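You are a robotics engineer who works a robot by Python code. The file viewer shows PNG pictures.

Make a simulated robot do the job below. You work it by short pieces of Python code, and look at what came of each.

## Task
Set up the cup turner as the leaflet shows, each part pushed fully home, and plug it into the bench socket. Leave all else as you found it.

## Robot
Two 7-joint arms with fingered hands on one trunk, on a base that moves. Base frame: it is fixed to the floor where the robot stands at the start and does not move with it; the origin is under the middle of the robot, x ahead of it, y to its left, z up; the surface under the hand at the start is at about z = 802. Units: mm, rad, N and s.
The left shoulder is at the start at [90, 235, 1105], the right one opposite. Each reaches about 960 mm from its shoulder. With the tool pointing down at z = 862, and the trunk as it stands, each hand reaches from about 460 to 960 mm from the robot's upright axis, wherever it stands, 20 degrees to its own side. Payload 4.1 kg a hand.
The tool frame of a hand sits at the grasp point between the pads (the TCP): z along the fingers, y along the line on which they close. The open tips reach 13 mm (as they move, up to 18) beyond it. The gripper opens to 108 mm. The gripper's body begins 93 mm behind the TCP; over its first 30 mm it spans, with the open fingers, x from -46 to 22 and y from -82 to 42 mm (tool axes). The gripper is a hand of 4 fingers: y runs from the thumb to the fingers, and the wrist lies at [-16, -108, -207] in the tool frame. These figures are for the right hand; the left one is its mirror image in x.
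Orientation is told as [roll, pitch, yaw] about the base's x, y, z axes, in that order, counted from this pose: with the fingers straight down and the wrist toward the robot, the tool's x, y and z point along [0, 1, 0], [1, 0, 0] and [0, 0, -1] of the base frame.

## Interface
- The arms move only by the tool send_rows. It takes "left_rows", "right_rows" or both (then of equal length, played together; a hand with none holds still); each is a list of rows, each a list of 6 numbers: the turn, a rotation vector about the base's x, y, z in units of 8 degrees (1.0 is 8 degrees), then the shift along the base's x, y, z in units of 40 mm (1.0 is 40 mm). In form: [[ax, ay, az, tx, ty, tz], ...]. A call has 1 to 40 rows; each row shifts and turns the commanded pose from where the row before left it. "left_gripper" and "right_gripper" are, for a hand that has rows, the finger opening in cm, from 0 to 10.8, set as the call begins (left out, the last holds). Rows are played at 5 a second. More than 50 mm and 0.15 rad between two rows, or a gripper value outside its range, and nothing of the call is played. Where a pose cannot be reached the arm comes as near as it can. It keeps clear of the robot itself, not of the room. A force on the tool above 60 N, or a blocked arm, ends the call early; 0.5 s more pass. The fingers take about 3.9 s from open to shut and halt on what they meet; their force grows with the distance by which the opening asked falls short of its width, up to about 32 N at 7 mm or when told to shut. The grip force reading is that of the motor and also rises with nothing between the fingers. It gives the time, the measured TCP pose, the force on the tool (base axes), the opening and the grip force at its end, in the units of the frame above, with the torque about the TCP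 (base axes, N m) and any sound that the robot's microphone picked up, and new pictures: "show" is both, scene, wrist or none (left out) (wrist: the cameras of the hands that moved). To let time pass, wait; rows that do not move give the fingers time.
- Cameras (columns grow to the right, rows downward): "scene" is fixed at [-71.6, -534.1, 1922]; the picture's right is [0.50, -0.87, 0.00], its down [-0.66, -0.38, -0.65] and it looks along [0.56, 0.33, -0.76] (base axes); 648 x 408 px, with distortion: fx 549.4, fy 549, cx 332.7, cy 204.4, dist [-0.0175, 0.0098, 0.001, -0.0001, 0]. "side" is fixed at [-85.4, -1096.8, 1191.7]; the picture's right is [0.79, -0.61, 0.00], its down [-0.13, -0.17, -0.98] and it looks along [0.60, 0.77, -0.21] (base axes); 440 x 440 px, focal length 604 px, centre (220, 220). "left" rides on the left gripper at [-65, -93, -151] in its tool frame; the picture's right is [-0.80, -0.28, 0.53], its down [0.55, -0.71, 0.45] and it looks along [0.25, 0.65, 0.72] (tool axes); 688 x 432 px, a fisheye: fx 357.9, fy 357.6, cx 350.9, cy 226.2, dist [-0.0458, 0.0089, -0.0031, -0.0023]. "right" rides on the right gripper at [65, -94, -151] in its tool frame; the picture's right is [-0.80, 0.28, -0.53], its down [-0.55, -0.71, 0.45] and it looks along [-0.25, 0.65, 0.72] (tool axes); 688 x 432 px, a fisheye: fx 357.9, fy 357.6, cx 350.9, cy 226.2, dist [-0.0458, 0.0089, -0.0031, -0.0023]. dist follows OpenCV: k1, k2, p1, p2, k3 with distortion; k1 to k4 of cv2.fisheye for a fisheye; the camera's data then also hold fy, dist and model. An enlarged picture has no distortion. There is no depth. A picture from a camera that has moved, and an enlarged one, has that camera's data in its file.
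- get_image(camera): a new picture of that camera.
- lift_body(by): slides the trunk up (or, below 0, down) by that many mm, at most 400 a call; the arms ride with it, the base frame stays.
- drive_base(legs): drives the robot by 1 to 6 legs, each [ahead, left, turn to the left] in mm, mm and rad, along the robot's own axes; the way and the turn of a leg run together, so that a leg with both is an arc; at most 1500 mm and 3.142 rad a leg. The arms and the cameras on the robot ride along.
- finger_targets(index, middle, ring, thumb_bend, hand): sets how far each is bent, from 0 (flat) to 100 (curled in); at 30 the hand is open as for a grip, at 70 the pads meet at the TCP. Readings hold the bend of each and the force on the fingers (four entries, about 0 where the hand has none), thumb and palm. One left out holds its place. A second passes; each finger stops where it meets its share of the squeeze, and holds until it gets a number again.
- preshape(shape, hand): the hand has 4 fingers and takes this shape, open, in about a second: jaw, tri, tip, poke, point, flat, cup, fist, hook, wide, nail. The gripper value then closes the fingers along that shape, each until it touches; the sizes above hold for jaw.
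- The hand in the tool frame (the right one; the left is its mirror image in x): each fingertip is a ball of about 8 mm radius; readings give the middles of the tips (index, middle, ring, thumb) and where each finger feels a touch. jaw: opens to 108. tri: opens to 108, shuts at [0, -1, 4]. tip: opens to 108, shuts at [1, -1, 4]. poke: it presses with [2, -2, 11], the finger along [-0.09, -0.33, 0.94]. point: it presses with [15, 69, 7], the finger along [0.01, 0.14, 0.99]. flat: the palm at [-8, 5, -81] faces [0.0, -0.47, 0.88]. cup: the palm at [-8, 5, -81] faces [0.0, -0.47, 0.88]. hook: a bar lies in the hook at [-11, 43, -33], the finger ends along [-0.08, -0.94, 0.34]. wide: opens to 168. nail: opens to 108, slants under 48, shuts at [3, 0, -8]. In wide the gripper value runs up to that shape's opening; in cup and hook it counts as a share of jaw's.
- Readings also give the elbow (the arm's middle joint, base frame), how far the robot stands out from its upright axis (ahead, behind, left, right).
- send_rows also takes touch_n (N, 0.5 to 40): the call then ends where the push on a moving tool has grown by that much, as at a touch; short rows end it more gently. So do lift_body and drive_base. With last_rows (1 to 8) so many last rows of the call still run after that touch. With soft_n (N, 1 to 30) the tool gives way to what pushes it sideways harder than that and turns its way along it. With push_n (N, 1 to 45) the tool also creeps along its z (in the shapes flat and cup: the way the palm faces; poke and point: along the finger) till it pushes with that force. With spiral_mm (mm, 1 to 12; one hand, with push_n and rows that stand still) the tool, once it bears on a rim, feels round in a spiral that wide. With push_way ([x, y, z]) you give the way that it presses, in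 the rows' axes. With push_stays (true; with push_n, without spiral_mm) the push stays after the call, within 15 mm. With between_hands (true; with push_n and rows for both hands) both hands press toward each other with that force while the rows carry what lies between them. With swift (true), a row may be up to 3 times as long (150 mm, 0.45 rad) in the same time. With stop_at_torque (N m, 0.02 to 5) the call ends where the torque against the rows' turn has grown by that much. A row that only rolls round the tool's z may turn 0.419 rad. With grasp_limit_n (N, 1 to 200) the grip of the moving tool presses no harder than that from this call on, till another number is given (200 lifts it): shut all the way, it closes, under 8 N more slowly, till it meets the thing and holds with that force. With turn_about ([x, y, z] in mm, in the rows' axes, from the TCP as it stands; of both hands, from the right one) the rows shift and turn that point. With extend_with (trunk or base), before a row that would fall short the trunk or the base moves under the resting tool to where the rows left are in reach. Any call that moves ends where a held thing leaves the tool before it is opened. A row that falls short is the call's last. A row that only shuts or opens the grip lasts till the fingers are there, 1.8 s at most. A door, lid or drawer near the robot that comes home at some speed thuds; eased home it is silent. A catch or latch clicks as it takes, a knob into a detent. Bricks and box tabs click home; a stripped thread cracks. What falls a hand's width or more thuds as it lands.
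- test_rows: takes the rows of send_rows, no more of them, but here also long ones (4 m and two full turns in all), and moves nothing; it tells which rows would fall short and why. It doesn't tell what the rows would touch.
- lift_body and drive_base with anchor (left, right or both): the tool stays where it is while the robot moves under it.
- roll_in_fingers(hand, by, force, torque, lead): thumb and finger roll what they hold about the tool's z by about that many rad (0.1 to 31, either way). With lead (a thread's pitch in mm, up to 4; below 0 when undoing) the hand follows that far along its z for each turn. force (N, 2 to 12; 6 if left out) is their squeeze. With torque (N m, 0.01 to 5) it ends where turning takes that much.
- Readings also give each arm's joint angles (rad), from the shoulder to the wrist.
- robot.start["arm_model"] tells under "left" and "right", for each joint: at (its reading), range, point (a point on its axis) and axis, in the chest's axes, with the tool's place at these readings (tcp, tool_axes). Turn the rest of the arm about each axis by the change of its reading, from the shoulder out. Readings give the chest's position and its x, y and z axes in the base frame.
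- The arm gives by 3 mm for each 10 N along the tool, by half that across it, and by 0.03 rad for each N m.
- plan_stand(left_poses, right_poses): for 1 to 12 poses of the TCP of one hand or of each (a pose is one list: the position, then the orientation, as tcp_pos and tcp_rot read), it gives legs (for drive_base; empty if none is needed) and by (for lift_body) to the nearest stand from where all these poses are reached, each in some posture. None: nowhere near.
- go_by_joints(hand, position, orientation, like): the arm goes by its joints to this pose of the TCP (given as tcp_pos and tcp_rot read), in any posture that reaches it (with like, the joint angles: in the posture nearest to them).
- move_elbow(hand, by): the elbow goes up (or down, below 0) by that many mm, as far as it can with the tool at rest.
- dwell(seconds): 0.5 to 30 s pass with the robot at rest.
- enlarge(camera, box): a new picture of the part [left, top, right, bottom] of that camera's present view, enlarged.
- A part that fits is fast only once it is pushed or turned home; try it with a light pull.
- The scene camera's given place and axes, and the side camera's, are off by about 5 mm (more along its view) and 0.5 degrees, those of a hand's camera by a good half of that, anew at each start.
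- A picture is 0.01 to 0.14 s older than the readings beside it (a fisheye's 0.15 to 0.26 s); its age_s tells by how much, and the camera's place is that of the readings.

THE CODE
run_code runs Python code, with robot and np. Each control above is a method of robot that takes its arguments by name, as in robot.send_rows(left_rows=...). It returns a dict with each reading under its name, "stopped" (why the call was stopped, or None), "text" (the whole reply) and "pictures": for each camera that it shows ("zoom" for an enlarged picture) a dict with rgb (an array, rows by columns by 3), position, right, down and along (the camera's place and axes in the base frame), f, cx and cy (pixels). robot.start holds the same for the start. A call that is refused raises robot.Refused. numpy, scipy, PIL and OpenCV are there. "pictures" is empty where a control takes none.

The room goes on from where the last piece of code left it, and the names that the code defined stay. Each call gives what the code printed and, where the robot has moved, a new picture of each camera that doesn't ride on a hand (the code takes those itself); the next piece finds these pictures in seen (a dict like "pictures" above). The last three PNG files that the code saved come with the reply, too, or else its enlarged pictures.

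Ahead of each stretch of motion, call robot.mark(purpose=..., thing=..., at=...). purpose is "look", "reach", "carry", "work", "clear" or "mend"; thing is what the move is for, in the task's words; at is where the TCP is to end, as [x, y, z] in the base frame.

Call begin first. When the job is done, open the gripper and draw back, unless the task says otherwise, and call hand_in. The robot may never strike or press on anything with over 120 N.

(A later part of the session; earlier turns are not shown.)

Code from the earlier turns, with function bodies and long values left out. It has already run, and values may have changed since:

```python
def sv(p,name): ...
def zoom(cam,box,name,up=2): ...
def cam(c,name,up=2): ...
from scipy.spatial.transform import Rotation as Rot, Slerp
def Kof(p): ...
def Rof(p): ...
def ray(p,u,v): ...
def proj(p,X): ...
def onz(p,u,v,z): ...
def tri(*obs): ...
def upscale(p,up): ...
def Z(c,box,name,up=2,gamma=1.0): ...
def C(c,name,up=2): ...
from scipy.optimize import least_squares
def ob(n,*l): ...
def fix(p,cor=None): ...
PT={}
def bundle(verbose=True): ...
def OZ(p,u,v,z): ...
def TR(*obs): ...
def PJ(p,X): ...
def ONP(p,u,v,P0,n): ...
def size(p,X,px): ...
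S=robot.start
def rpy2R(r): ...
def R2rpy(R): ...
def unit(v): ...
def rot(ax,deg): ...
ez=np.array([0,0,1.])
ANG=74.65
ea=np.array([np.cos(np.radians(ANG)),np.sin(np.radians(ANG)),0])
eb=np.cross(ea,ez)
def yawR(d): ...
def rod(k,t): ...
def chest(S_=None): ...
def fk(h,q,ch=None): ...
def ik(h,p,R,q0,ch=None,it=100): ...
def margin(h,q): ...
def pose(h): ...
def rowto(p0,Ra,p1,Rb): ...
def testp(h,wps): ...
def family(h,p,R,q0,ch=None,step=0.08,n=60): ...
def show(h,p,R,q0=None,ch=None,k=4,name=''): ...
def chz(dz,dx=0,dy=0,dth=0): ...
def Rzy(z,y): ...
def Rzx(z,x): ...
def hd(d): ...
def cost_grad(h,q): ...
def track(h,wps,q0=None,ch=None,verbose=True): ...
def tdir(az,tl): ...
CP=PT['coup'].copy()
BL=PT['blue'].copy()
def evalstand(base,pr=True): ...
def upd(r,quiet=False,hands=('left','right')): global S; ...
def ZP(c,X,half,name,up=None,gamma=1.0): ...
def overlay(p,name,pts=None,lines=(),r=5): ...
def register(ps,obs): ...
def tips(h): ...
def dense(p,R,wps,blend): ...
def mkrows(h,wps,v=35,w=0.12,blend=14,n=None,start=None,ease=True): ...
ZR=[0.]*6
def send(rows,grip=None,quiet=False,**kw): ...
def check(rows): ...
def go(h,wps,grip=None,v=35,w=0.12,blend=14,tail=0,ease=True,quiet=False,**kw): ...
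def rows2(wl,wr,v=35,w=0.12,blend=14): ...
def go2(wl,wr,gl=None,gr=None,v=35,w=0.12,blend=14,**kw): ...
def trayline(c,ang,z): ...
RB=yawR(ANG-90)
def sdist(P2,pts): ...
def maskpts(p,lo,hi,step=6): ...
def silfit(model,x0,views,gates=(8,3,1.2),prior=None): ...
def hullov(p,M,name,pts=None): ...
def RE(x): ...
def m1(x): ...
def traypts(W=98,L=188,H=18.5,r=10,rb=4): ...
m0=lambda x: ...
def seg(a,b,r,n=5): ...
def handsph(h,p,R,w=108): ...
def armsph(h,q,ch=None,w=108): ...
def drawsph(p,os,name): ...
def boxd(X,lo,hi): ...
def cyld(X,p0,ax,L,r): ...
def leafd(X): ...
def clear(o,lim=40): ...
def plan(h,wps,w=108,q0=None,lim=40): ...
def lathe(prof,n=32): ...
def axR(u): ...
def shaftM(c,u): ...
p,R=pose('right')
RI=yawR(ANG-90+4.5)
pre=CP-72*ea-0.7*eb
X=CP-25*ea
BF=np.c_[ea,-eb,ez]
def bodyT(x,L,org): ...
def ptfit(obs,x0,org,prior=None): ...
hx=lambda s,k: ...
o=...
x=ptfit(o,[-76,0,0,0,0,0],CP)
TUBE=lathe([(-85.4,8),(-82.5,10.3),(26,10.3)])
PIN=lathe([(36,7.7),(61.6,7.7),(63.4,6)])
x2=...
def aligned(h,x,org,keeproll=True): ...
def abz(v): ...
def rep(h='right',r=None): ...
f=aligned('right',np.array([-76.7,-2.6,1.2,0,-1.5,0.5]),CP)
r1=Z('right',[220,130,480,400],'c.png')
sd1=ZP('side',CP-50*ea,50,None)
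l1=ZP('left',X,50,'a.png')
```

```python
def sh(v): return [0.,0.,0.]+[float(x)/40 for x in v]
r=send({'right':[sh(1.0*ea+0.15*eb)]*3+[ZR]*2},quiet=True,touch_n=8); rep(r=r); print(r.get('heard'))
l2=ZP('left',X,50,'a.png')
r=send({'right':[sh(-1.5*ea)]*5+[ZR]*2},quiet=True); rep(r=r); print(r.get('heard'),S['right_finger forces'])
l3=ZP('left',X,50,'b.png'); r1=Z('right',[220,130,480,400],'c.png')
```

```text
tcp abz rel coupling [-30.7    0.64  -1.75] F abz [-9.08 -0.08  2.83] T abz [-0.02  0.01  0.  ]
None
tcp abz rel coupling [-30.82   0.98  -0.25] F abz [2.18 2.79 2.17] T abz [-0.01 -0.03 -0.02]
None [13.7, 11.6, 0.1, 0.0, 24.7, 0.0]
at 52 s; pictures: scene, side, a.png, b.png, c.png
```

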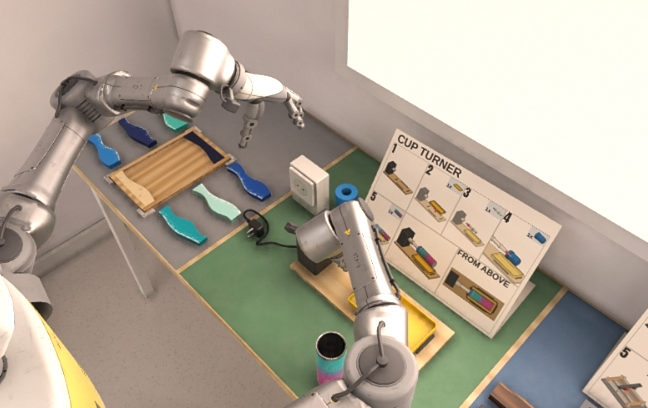

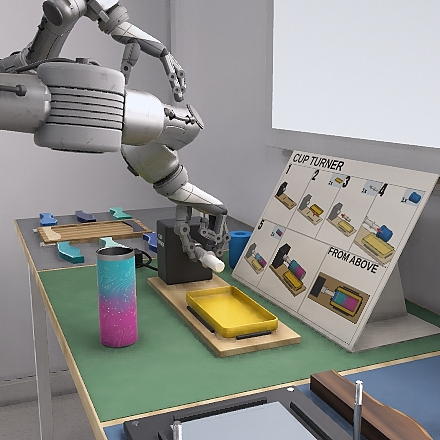

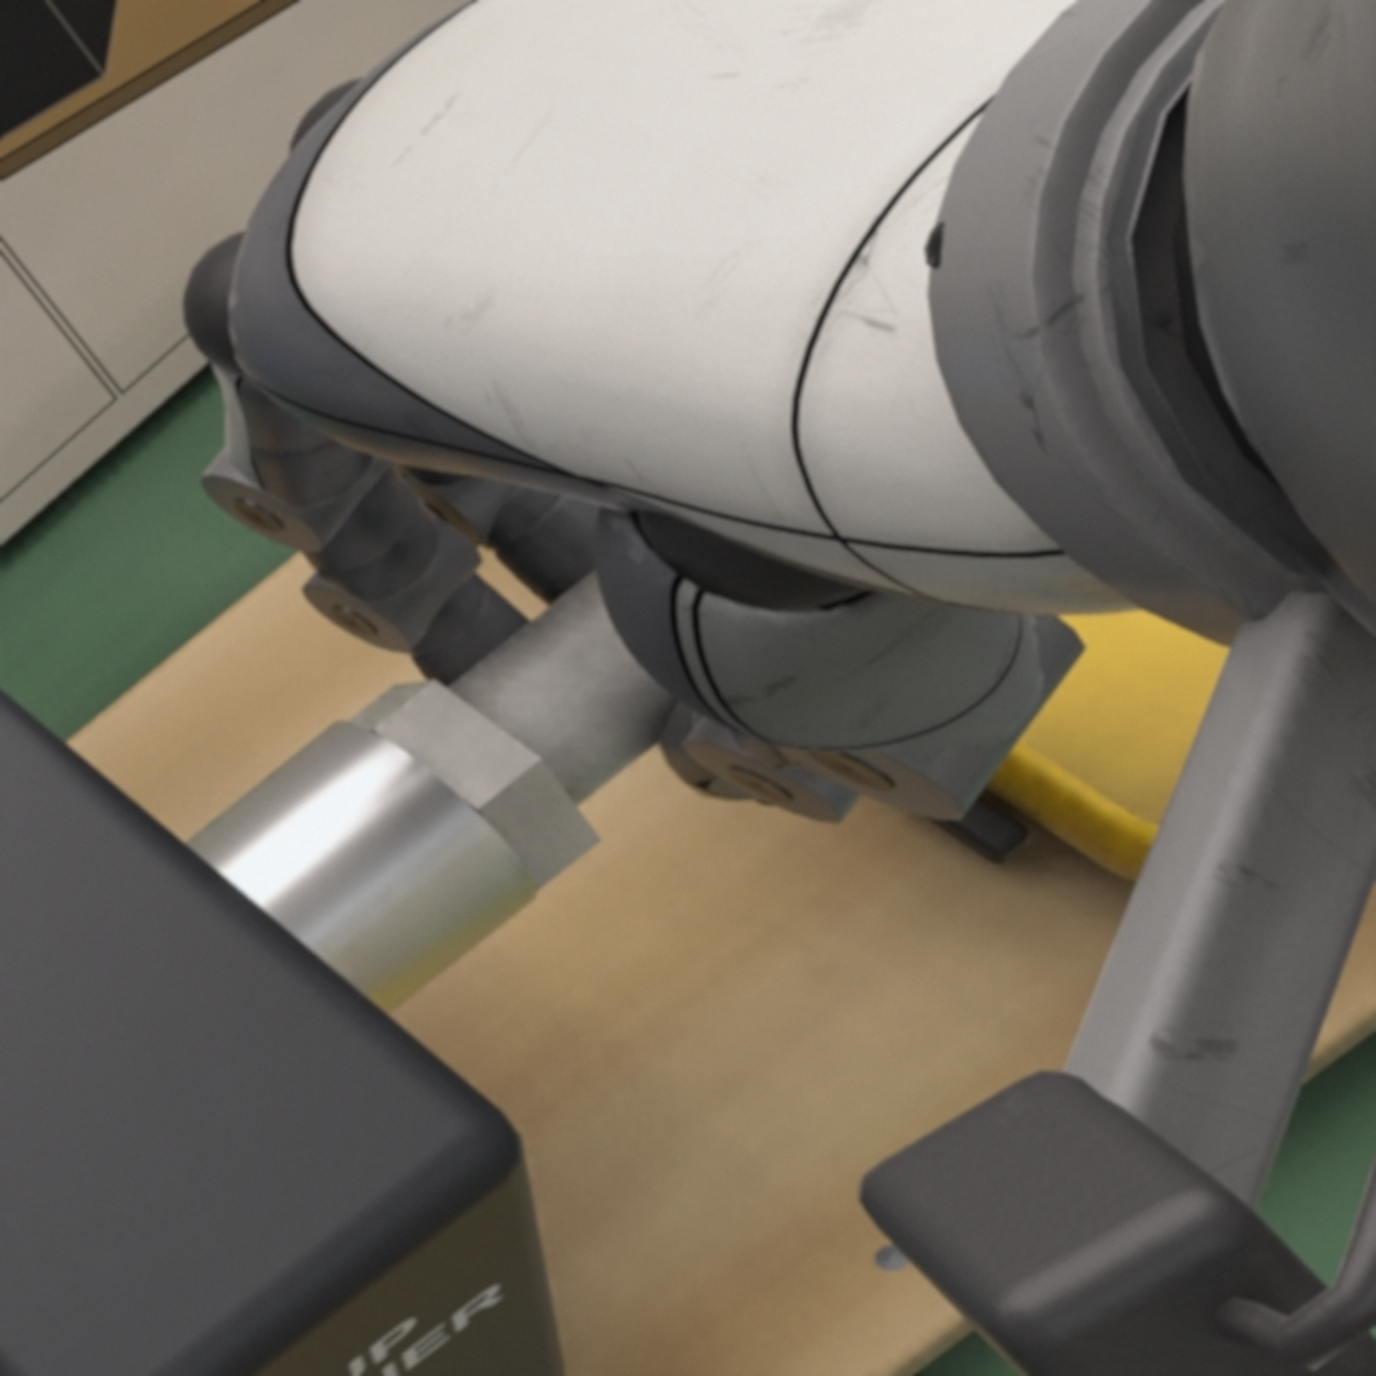

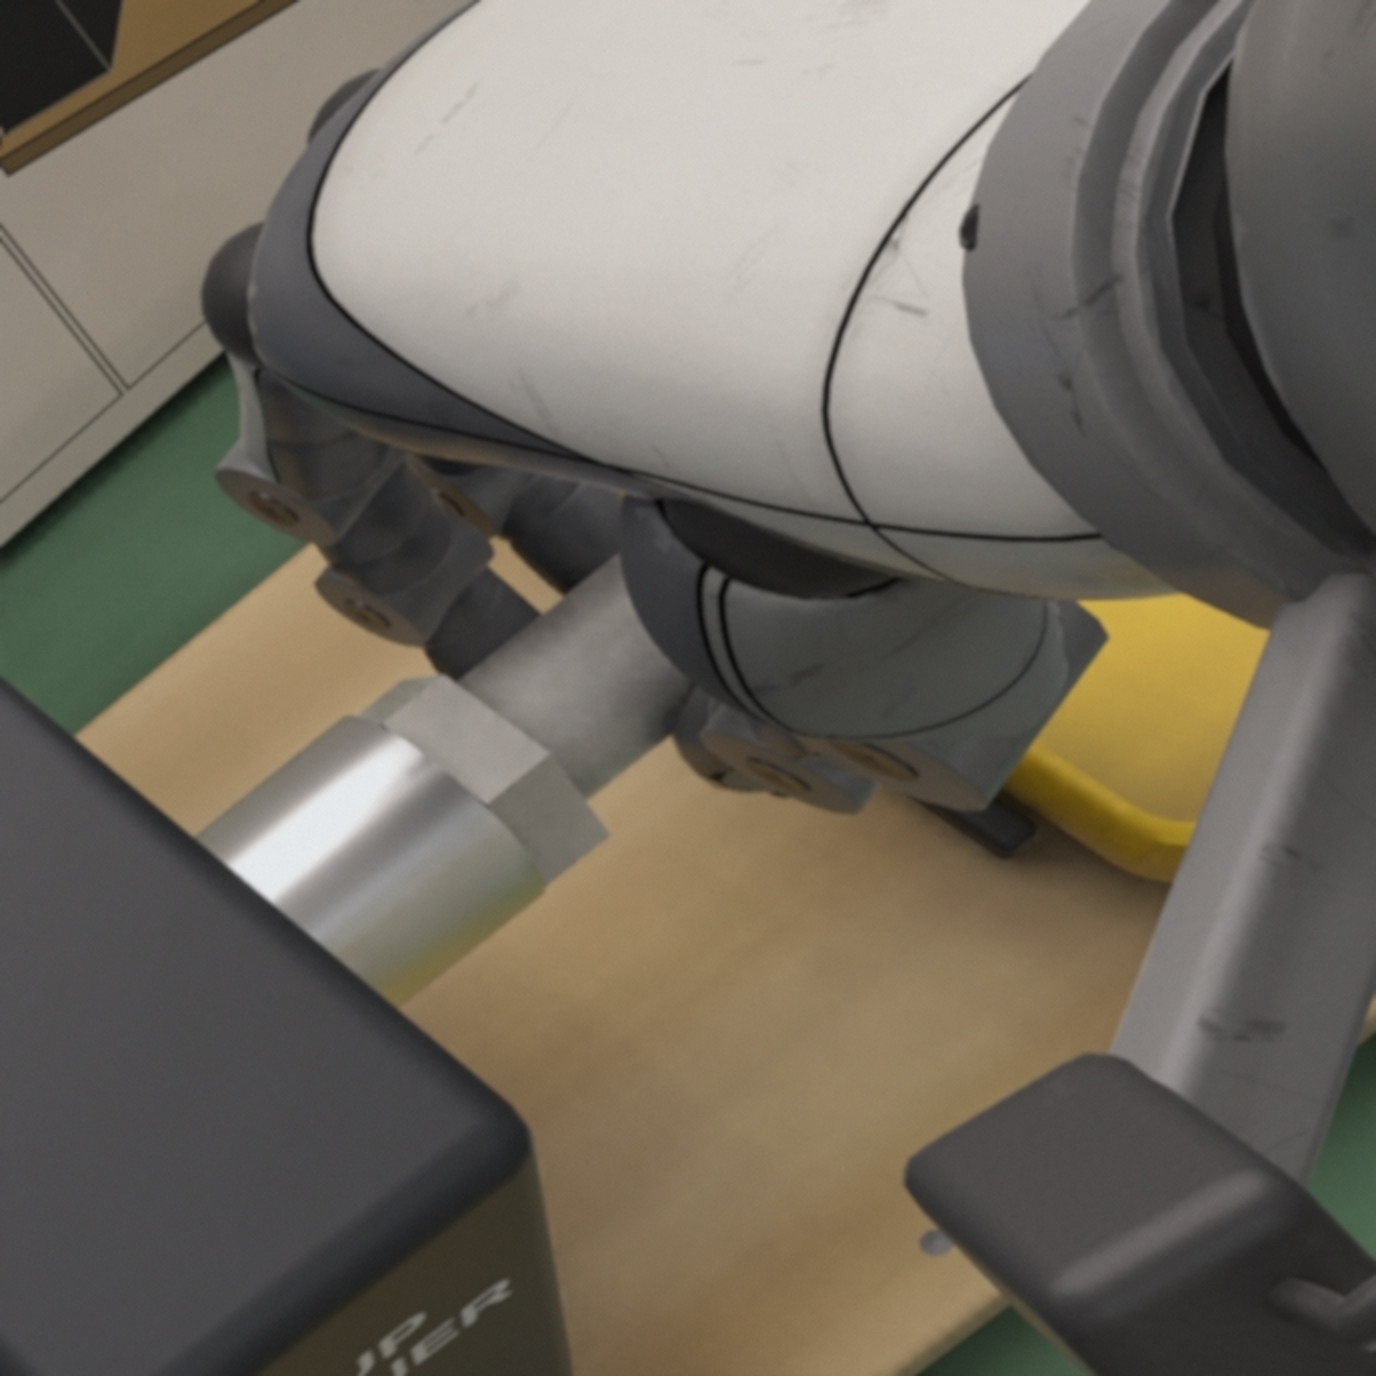

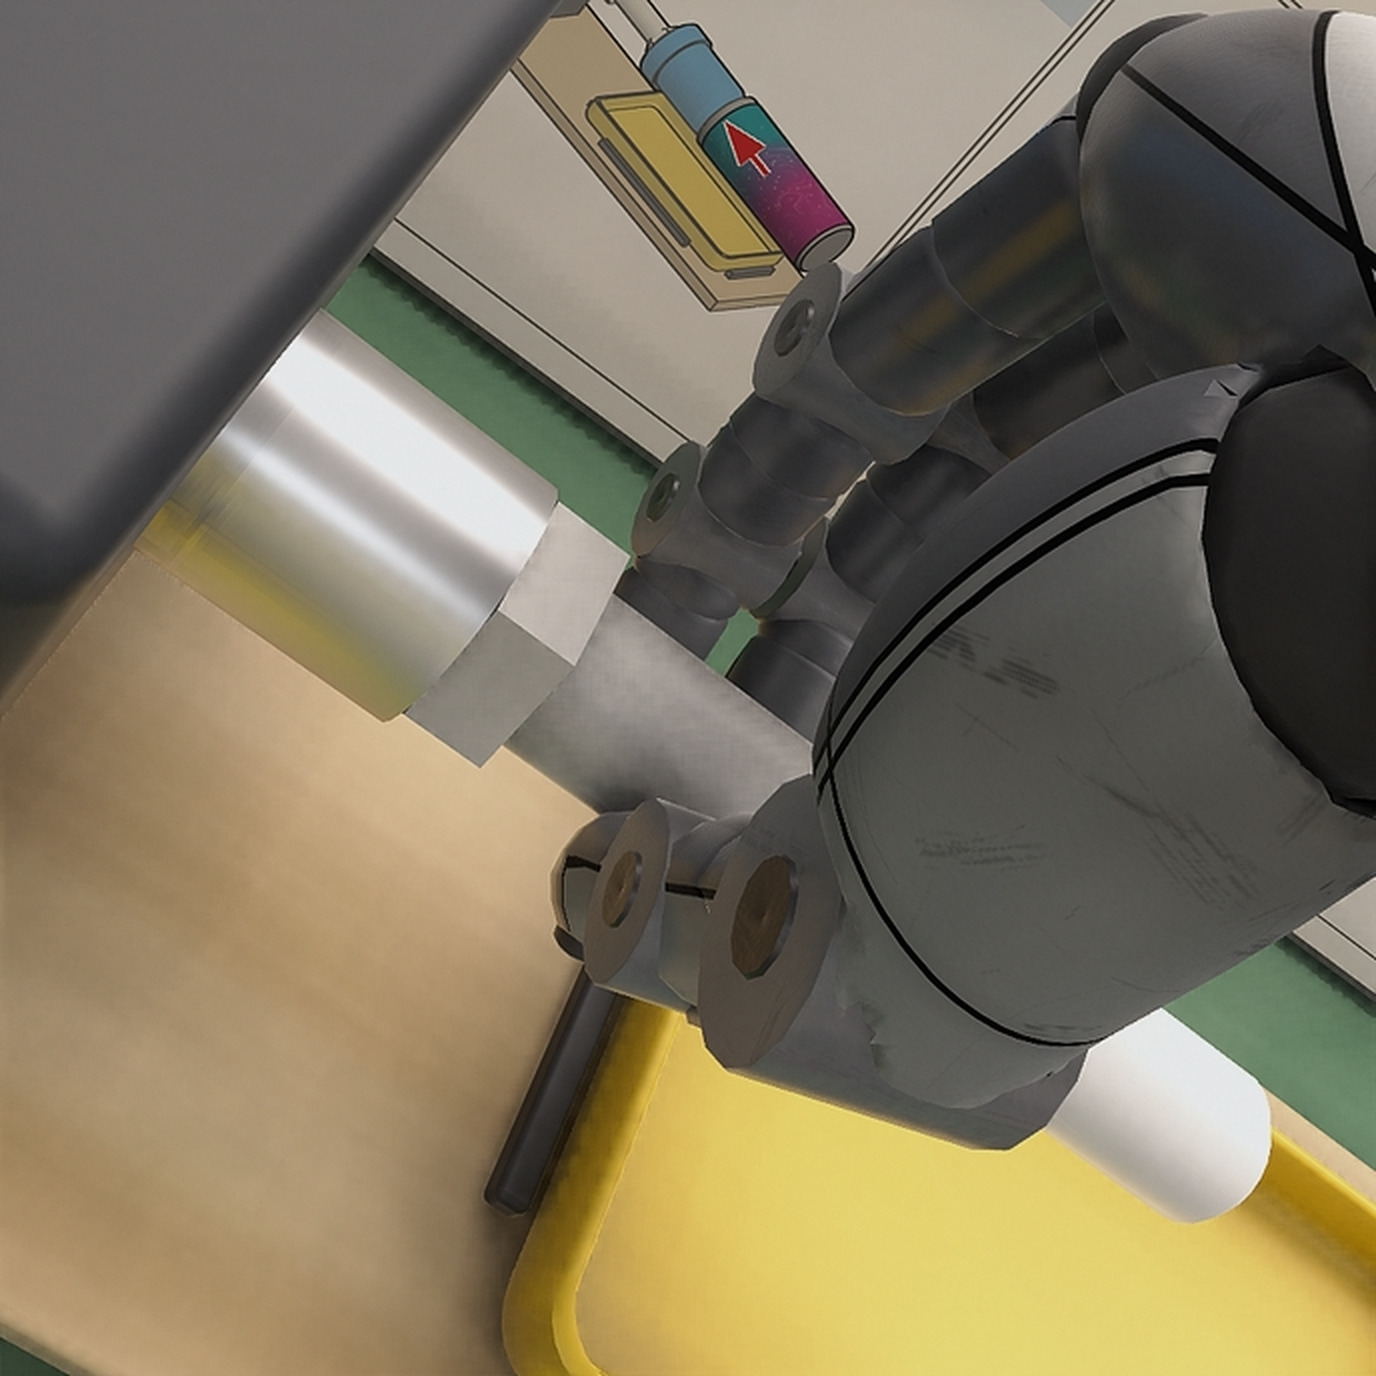

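```python
BG=BL-[0,0,6]; RLg=yawR(ANG-90)
ql=plan('left',[(BG+[0,0,110],RLg),(BG+[0,0,40],RLg),(BG,RLg),(BG+[0,0,150],RLg)],w=76)
for pos in ([590,-170,1040],[560,-200,1020],[620,-200,1050]):
  for tl in (60,75,90):
    D=rot(eb,-tl); n=D@ez; top=np.array(pos,float); line=[]
    for roll in (-30,0,30):
        RL=rot(n,roll)@D@RLg
        o,wv,mm=track('left',[(top-6*n,RL)],q0=ql[-1],verbose=False); line.append('%d:%.3f/%.2f %s'%(roll,wv,margin('left',o[-1]),clear(armsph('left',o[-1],w=58),40)))
    RR_=rot(eb,90-tl)@RB
    o,wv,mm=track('right',[(top-48*n,RR_)],verbose=False)
    print(pos,tl,line,'right %.3f/%.2f'%(wv,margin('right',o[-1])))
```

```text
left err 0.000 margin 0.33
   [763. -94. 983.] [ 1.13  0.85 -0.96  1.45  0.83 -1.29  1.  ] elb [ 468.  226. 1134.] | 
   [763. -94. 913.] [ 1.05  0.81 -1.    1.41  0.75 -1.19  1.03] elb [ 460.  225. 1100.] | socket-thumb 19, leaf-fingers 38
   [763. -94. 873.] [ 1.01  0.77 -1.03  1.36  0.7  -1.12  1.05] elb [ 454.  221. 1080.] | socket-thumb 18, leaf-fingers 36
   [ 763.  -94. 1023.] [ 1.19  0.87 -0.96  1.46  0.88 -1.33  0.99] elb [ 472.  226. 1158.] | 
[590, -170, 1040] 60 ['-30:0.000/0.56 ', '0:0.000/0.48 ', '30:0.000/0.47 '] right 0.000/0.94
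[590, -170, 1040] 75 ['-30:0.000/0.61 ', '0:0.000/0.51 ', '30:0.000/0.48 '] right 0.000/0.88
[590, -170, 1040] 90 ['-30:0.000/0.70 motor-flange 39', '0:0.000/0.56 ', '30:0.000/0.51 motor-fingers 36'] right 0.000/0.75
[560, -200, 1020] 60 ['-30:0.000/0.54 ', '0:0.000/0.45 ', '30:0.000/0.43 '] right 0.000/0.93
[560, -200, 1020] 75 ['-30:0.000/0.60 motor-flange 38', '0:0.000/0.49 ', '30:0.000/0.45 motor-fingers 29'] right 0.000/0.87
[560, -200, 1020] 90 ['-30:0.000/0.69 motor-flange 1', '0:0.000/0.55 motor-flange 32', '30:0.000/0.48 motor-fingers 21'] right 0.000/0.76
[620, -200, 1050] 60 ['-30:0.000/0.68 ', '0:0.000/0.60 ', '30:0.000/0.61 '] right 0.000/0.77
[620, -200, 1050] 75 ['-30:0.000/0.72 ', '0:0.000/0.63 ', '30:0.000/0.61 '] right 0.000/0.78
[620, -200, 1050] 90 ['-30:0.000/0.81 motor-flange 34', '0:0.000/0.68 ', '30:0.000/0.64 '] right 0.000/0.75
at 52 s; pictures: none, as the robot has not moved
```

```python
TOP=np.array([590,-185,1030.]); D=rot(eb,-75); nH=D@ez; RLh=D@RLg; RRh=rot(eb,15)@RB; PRh=TOP-48*nH+2*RRh[:,2]; PLh=TOP-6*nH
p,R=pose('right')
print(check(rows2([(BG+[0,0,150],RLg),(PLh+90*nH,RLh),(PLh,RLh)],[(p+[0,0,60],R),(PRh,RRh)])))
```

```text
(True, 'every row is in reach\nleft fingertips at the last pose, as now bent (base frame): [[643.0, -213.0, 1037.0], [644.0, -208.0, 1019.0], [648.0, -201.0, 1003.0], [527.0, -175.0, 1022.0]]\nright fingertips at the last pose, as now bent (base frame): [[593.0, -224.0, 1012.0], [588.0, -242.0, 1008.0], [560.0, -272.0, 1076.0], [562.0, -225.0, 1012.0]]')
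at 52 s; pictures: scene, side
```

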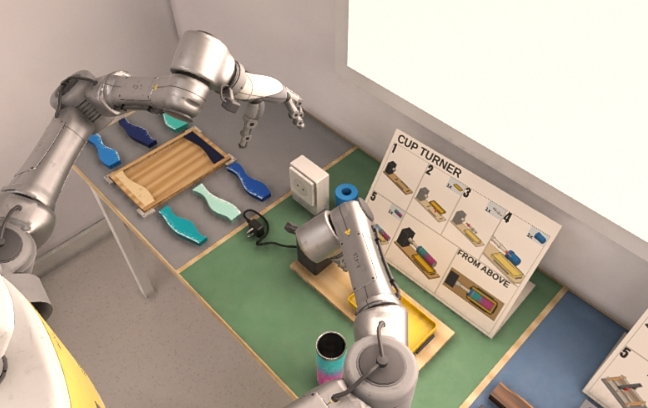

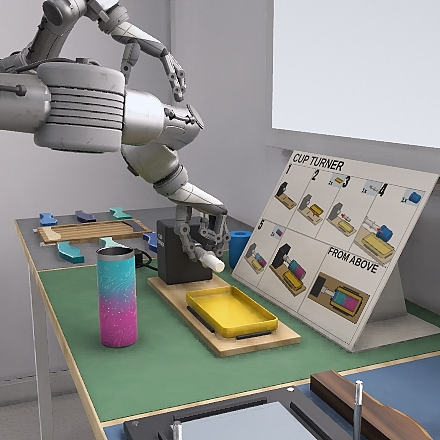

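```python
robot.mark(purpose='clear',thing='shaft',at=[float(x) for x in PRh])
send({'right':[sh(1.2*ea+1.2*eb+1.5*ez)]+[ZR]*2},{'right':7.8},quiet=True); print(S['right_grip_width'],S['right_finger forces'])
robot.mark(purpose='reach',thing='blue insert',at=[float(x) for x in BG])
upd(robot.preshape(shape='tri',hand='left'),quiet=True); print(S['right_grip_width'])
p,R=pose('right')
go2([(BG+[-25,10,150],RLg),(BG+[0,0,90],RLg),(BG+[0,0,32],RLg)],[(p+[0,0,50],R),(PRh,RRh)],gl=7.6,gr=7.8,v=32,blend=14)
INS=[lathe([(0,28.2),(-1,29.2),(-18.2,29.2)]),lathe([(-18.2,26.1),(-67,26.1),(-77.2,21.8)])]
insM=lambda top,n:[m@axR(n).T+top for m in INS]
a=ZP('scene',BL,45,None); hullov(a,insM(BL,ez),'a.png',tips('left'))
b=ZP('side',BL-[30,0,0],65,None); hullov(b,insM(BL,ez)+[bodyT([-36.1,0,0,0,0,0],TUBE,CP)],'b.png',tips('left'))
c=Z('left',[200,130,520,430],None); hullov(c,insM(BL,ez),'c.png',tips('left'))
```

```text
36.8 [0.1, 0.0, 0.0, 0.1, 0.0, 0.0]
77.8
clock: 57.3
left_tcp_pos: [761.3, -93.7, 904.7]
left_tcp_rot: [-0.003, -0.001, -0.273]
left_wrist_force: [-0.1, 0.4, 0.4]
left_wrist_torque: [0.02, -0.03, -0.02]
left_grip_width: 76.4
left_grip_force: 0.1
left_finger forces: [0.0, 0.1, 0.0, 0.1, 0.0, 0.0]
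left_fingertips: [[-8.8, 44.6, 4.0], [9.9, 44.9, 4.1], [26.9, -7.2, -60.2], [4.7, -46.1, 3.4]]
left_joint angles: [0.993, 0.782, -0.913, 1.424, 0.696, -1.223, 0.993]
left_elbow: [450.7, 224.6, 1081.2]
right_tcp_pos: [578.5, -229.7, 1014.6]
right_tcp_rot: [0.258, -0.002, -0.263]
right_wrist_force: [0.3, 0.6, -0.5]
right_wrist_torque: [0.01, 0.01, -0.02]
right_grip_width: 77.7
right_grip_force: 0.1
right_finger forces: [0.0, 0.1, 0.0, 0.0, 0.0, 0.0]
right_fingertips: [[9.8, 46.7, 4.0], [-10.4, 45.8, 4.9], [-27.3, -8.5, -60.3], [-5.1, -47.3, 2.7]]
right_joint angles: [1.473, 0.569, -1.157, 1.354, -1.997, 1.084, -2.089]
right_elbow: [195.1, -482.0, 1207.5]
left joints allow a turn about the tool's z of: [1.396, -1.222]
right joints allow a turn about the tool's z of: [1.745, -0.524]
robot x, y, heading: [-93.3, -0.4, -0.452]
chest position: [-85.5, -1.1, 1193.0]
at 57 s; pictures: scene, side, a.png, b.png, c.png
```

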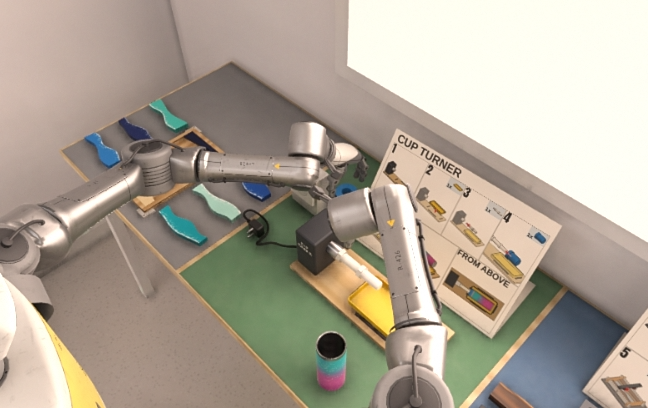

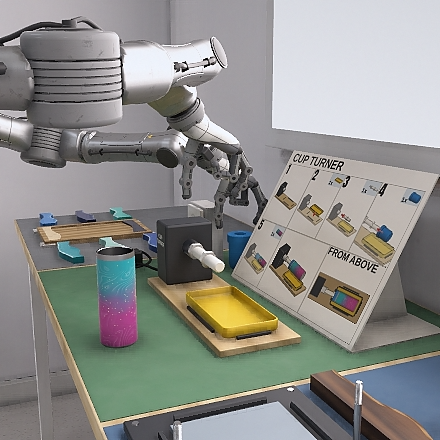

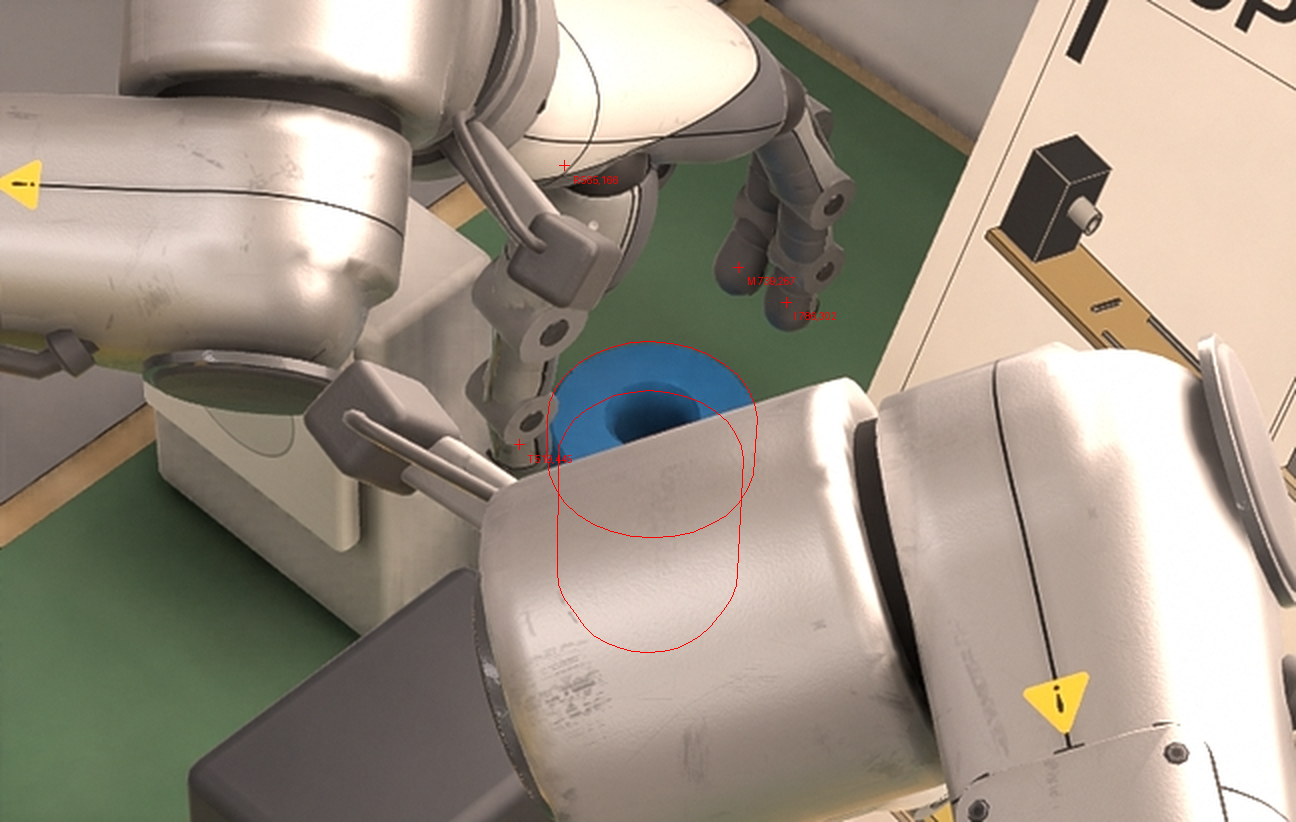

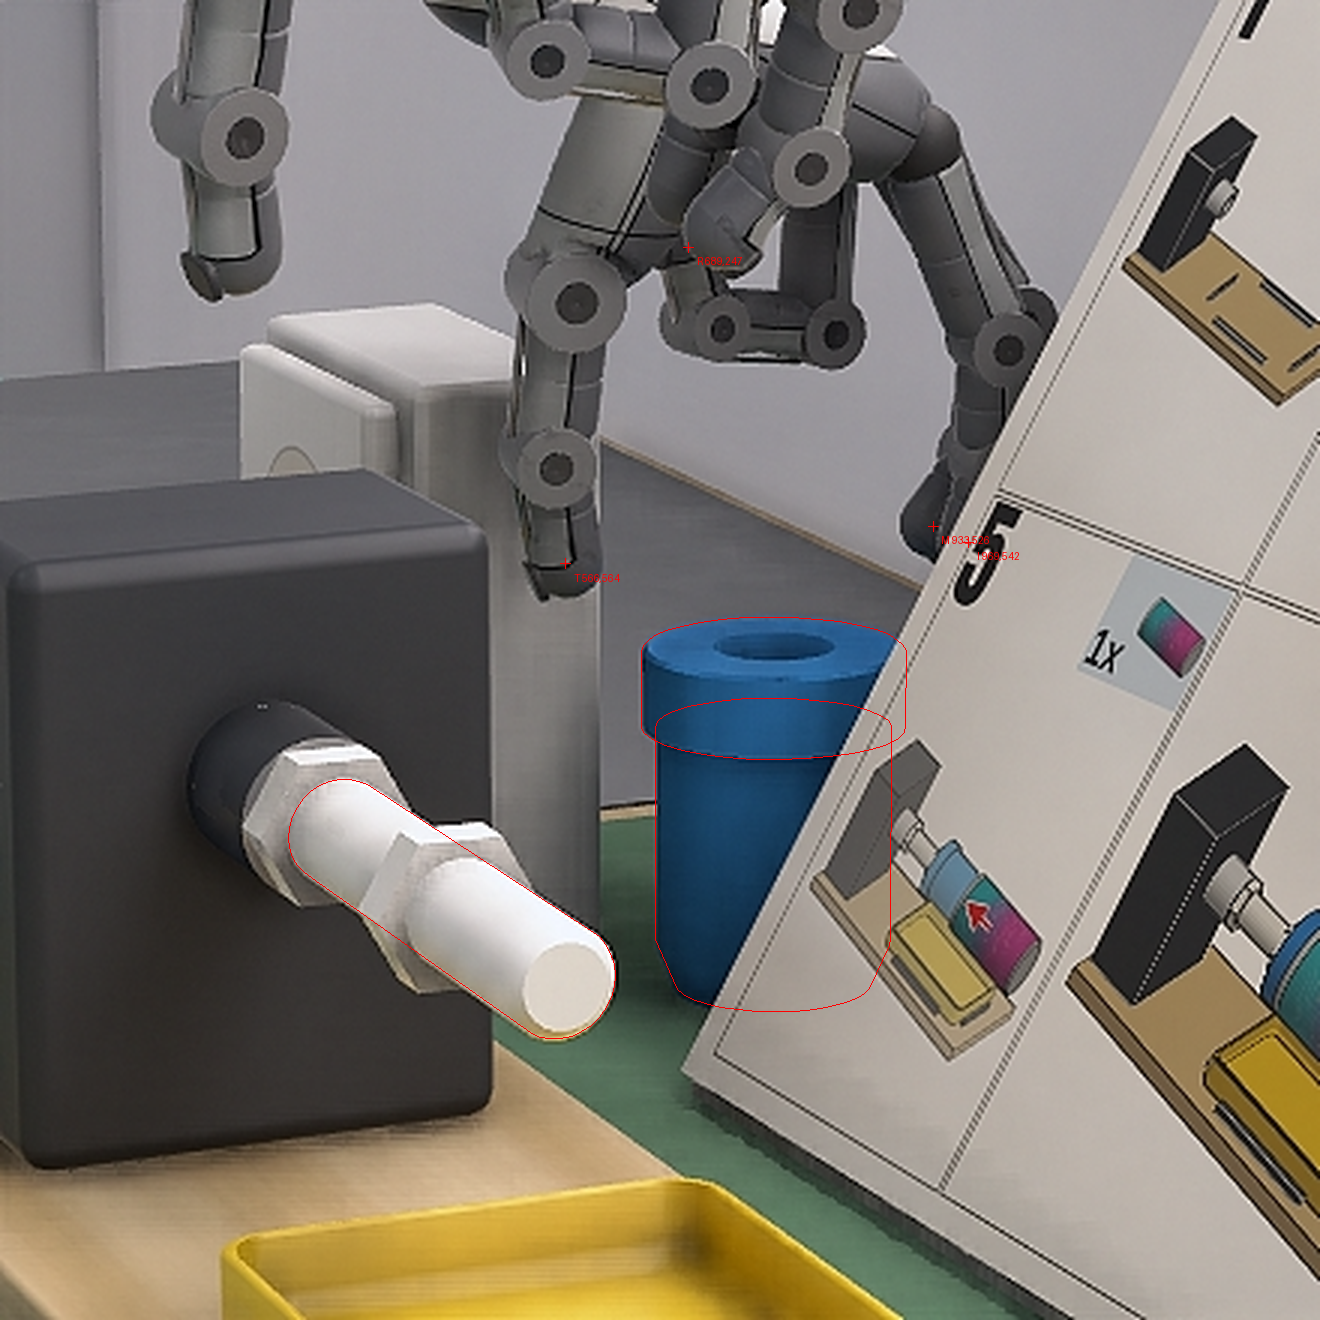

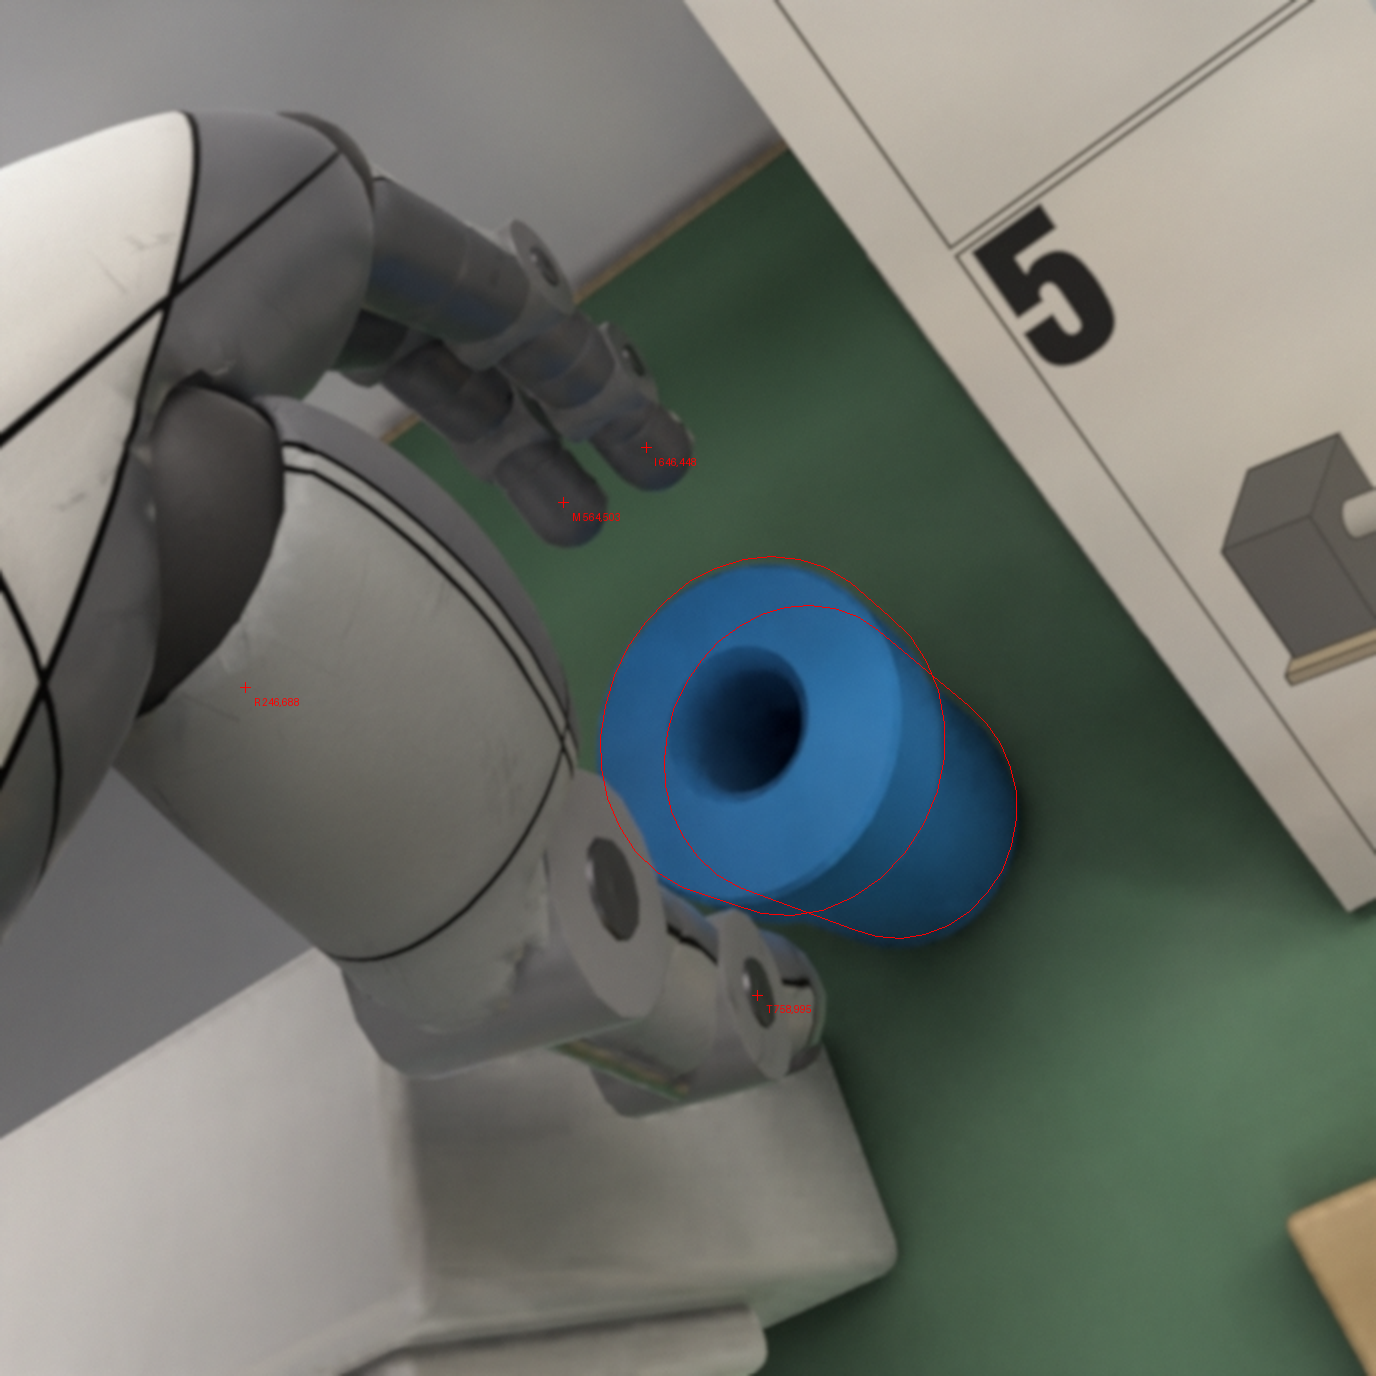

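```python
sd_sh=b; sc_sh=ZP('scene',CP-70*ea,34,None); hullov(sc_sh,bodyT([-36.1,0,0,0,0,0],TUBE,CP),'a.png')
go('left',[(BG-[0,0,0.5],RLg)],v=10,touch_n=3,quiet=True); p,R=pose('left'); print(S['stopped'],abz(p-BG))
if not S['stopped']:
    r=send({'left':[sh([0,0,min(0,BG[2]-p[2])])]+[ZR]*5},{'left':4.5},grasp_limit_n=16)
b=ZP('side',BL-[30,0,0],50,None); hullov(b,insM(BL,ez),'b.png',tips('left'))
c=Z('left',[200,130,520,430],None); hullov(c,insM(BL,ez),'c.png',tips('left'))
```

```text
None [-0.18 -0.04  0.13]
clock: 61.5
left_tcp_pos: [763.1, -93.8, 873.6]
left_tcp_rot: [-0.001, 0.002, -0.262]
left_wrist_force: [-0.7, 0.4, 0.0]
left_mean force: [0.07, -0.24, -0.05]
left_wrist_torque: [0.01, -0.01, 0.01]
left_grip_width: 49.5
left_grip_force: 16.0
left_finger forces: [6.9, 8.3, 0.0, 0.1, 15.0, 0.0]
left_fingertips: [[-10.3, 31.7, 4.2], [9.1, 34.5, 3.7], [27.0, -4.7, -71.0], [2.4, -32.3, 3.4]]
left_touch: [[-8.4, 26.9, 3.9], [8.4, 29.0, 3.7], -, [3.9, -27.9, 3.2]]
left_joint angles: [0.962, 0.75, -0.925, 1.381, 0.66, -1.178, 1.002]
left_elbow: [444.7, 219.1, 1063.4]
left joints allow a turn about the tool's z of: [1.396, -1.047]
robot x, y, heading: [-93.3, -0.4, -0.452]
chest position: [-85.5, -1.1, 1193.0]
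at 62 s; pictures: scene, side, a.png, b.png, c.png
```

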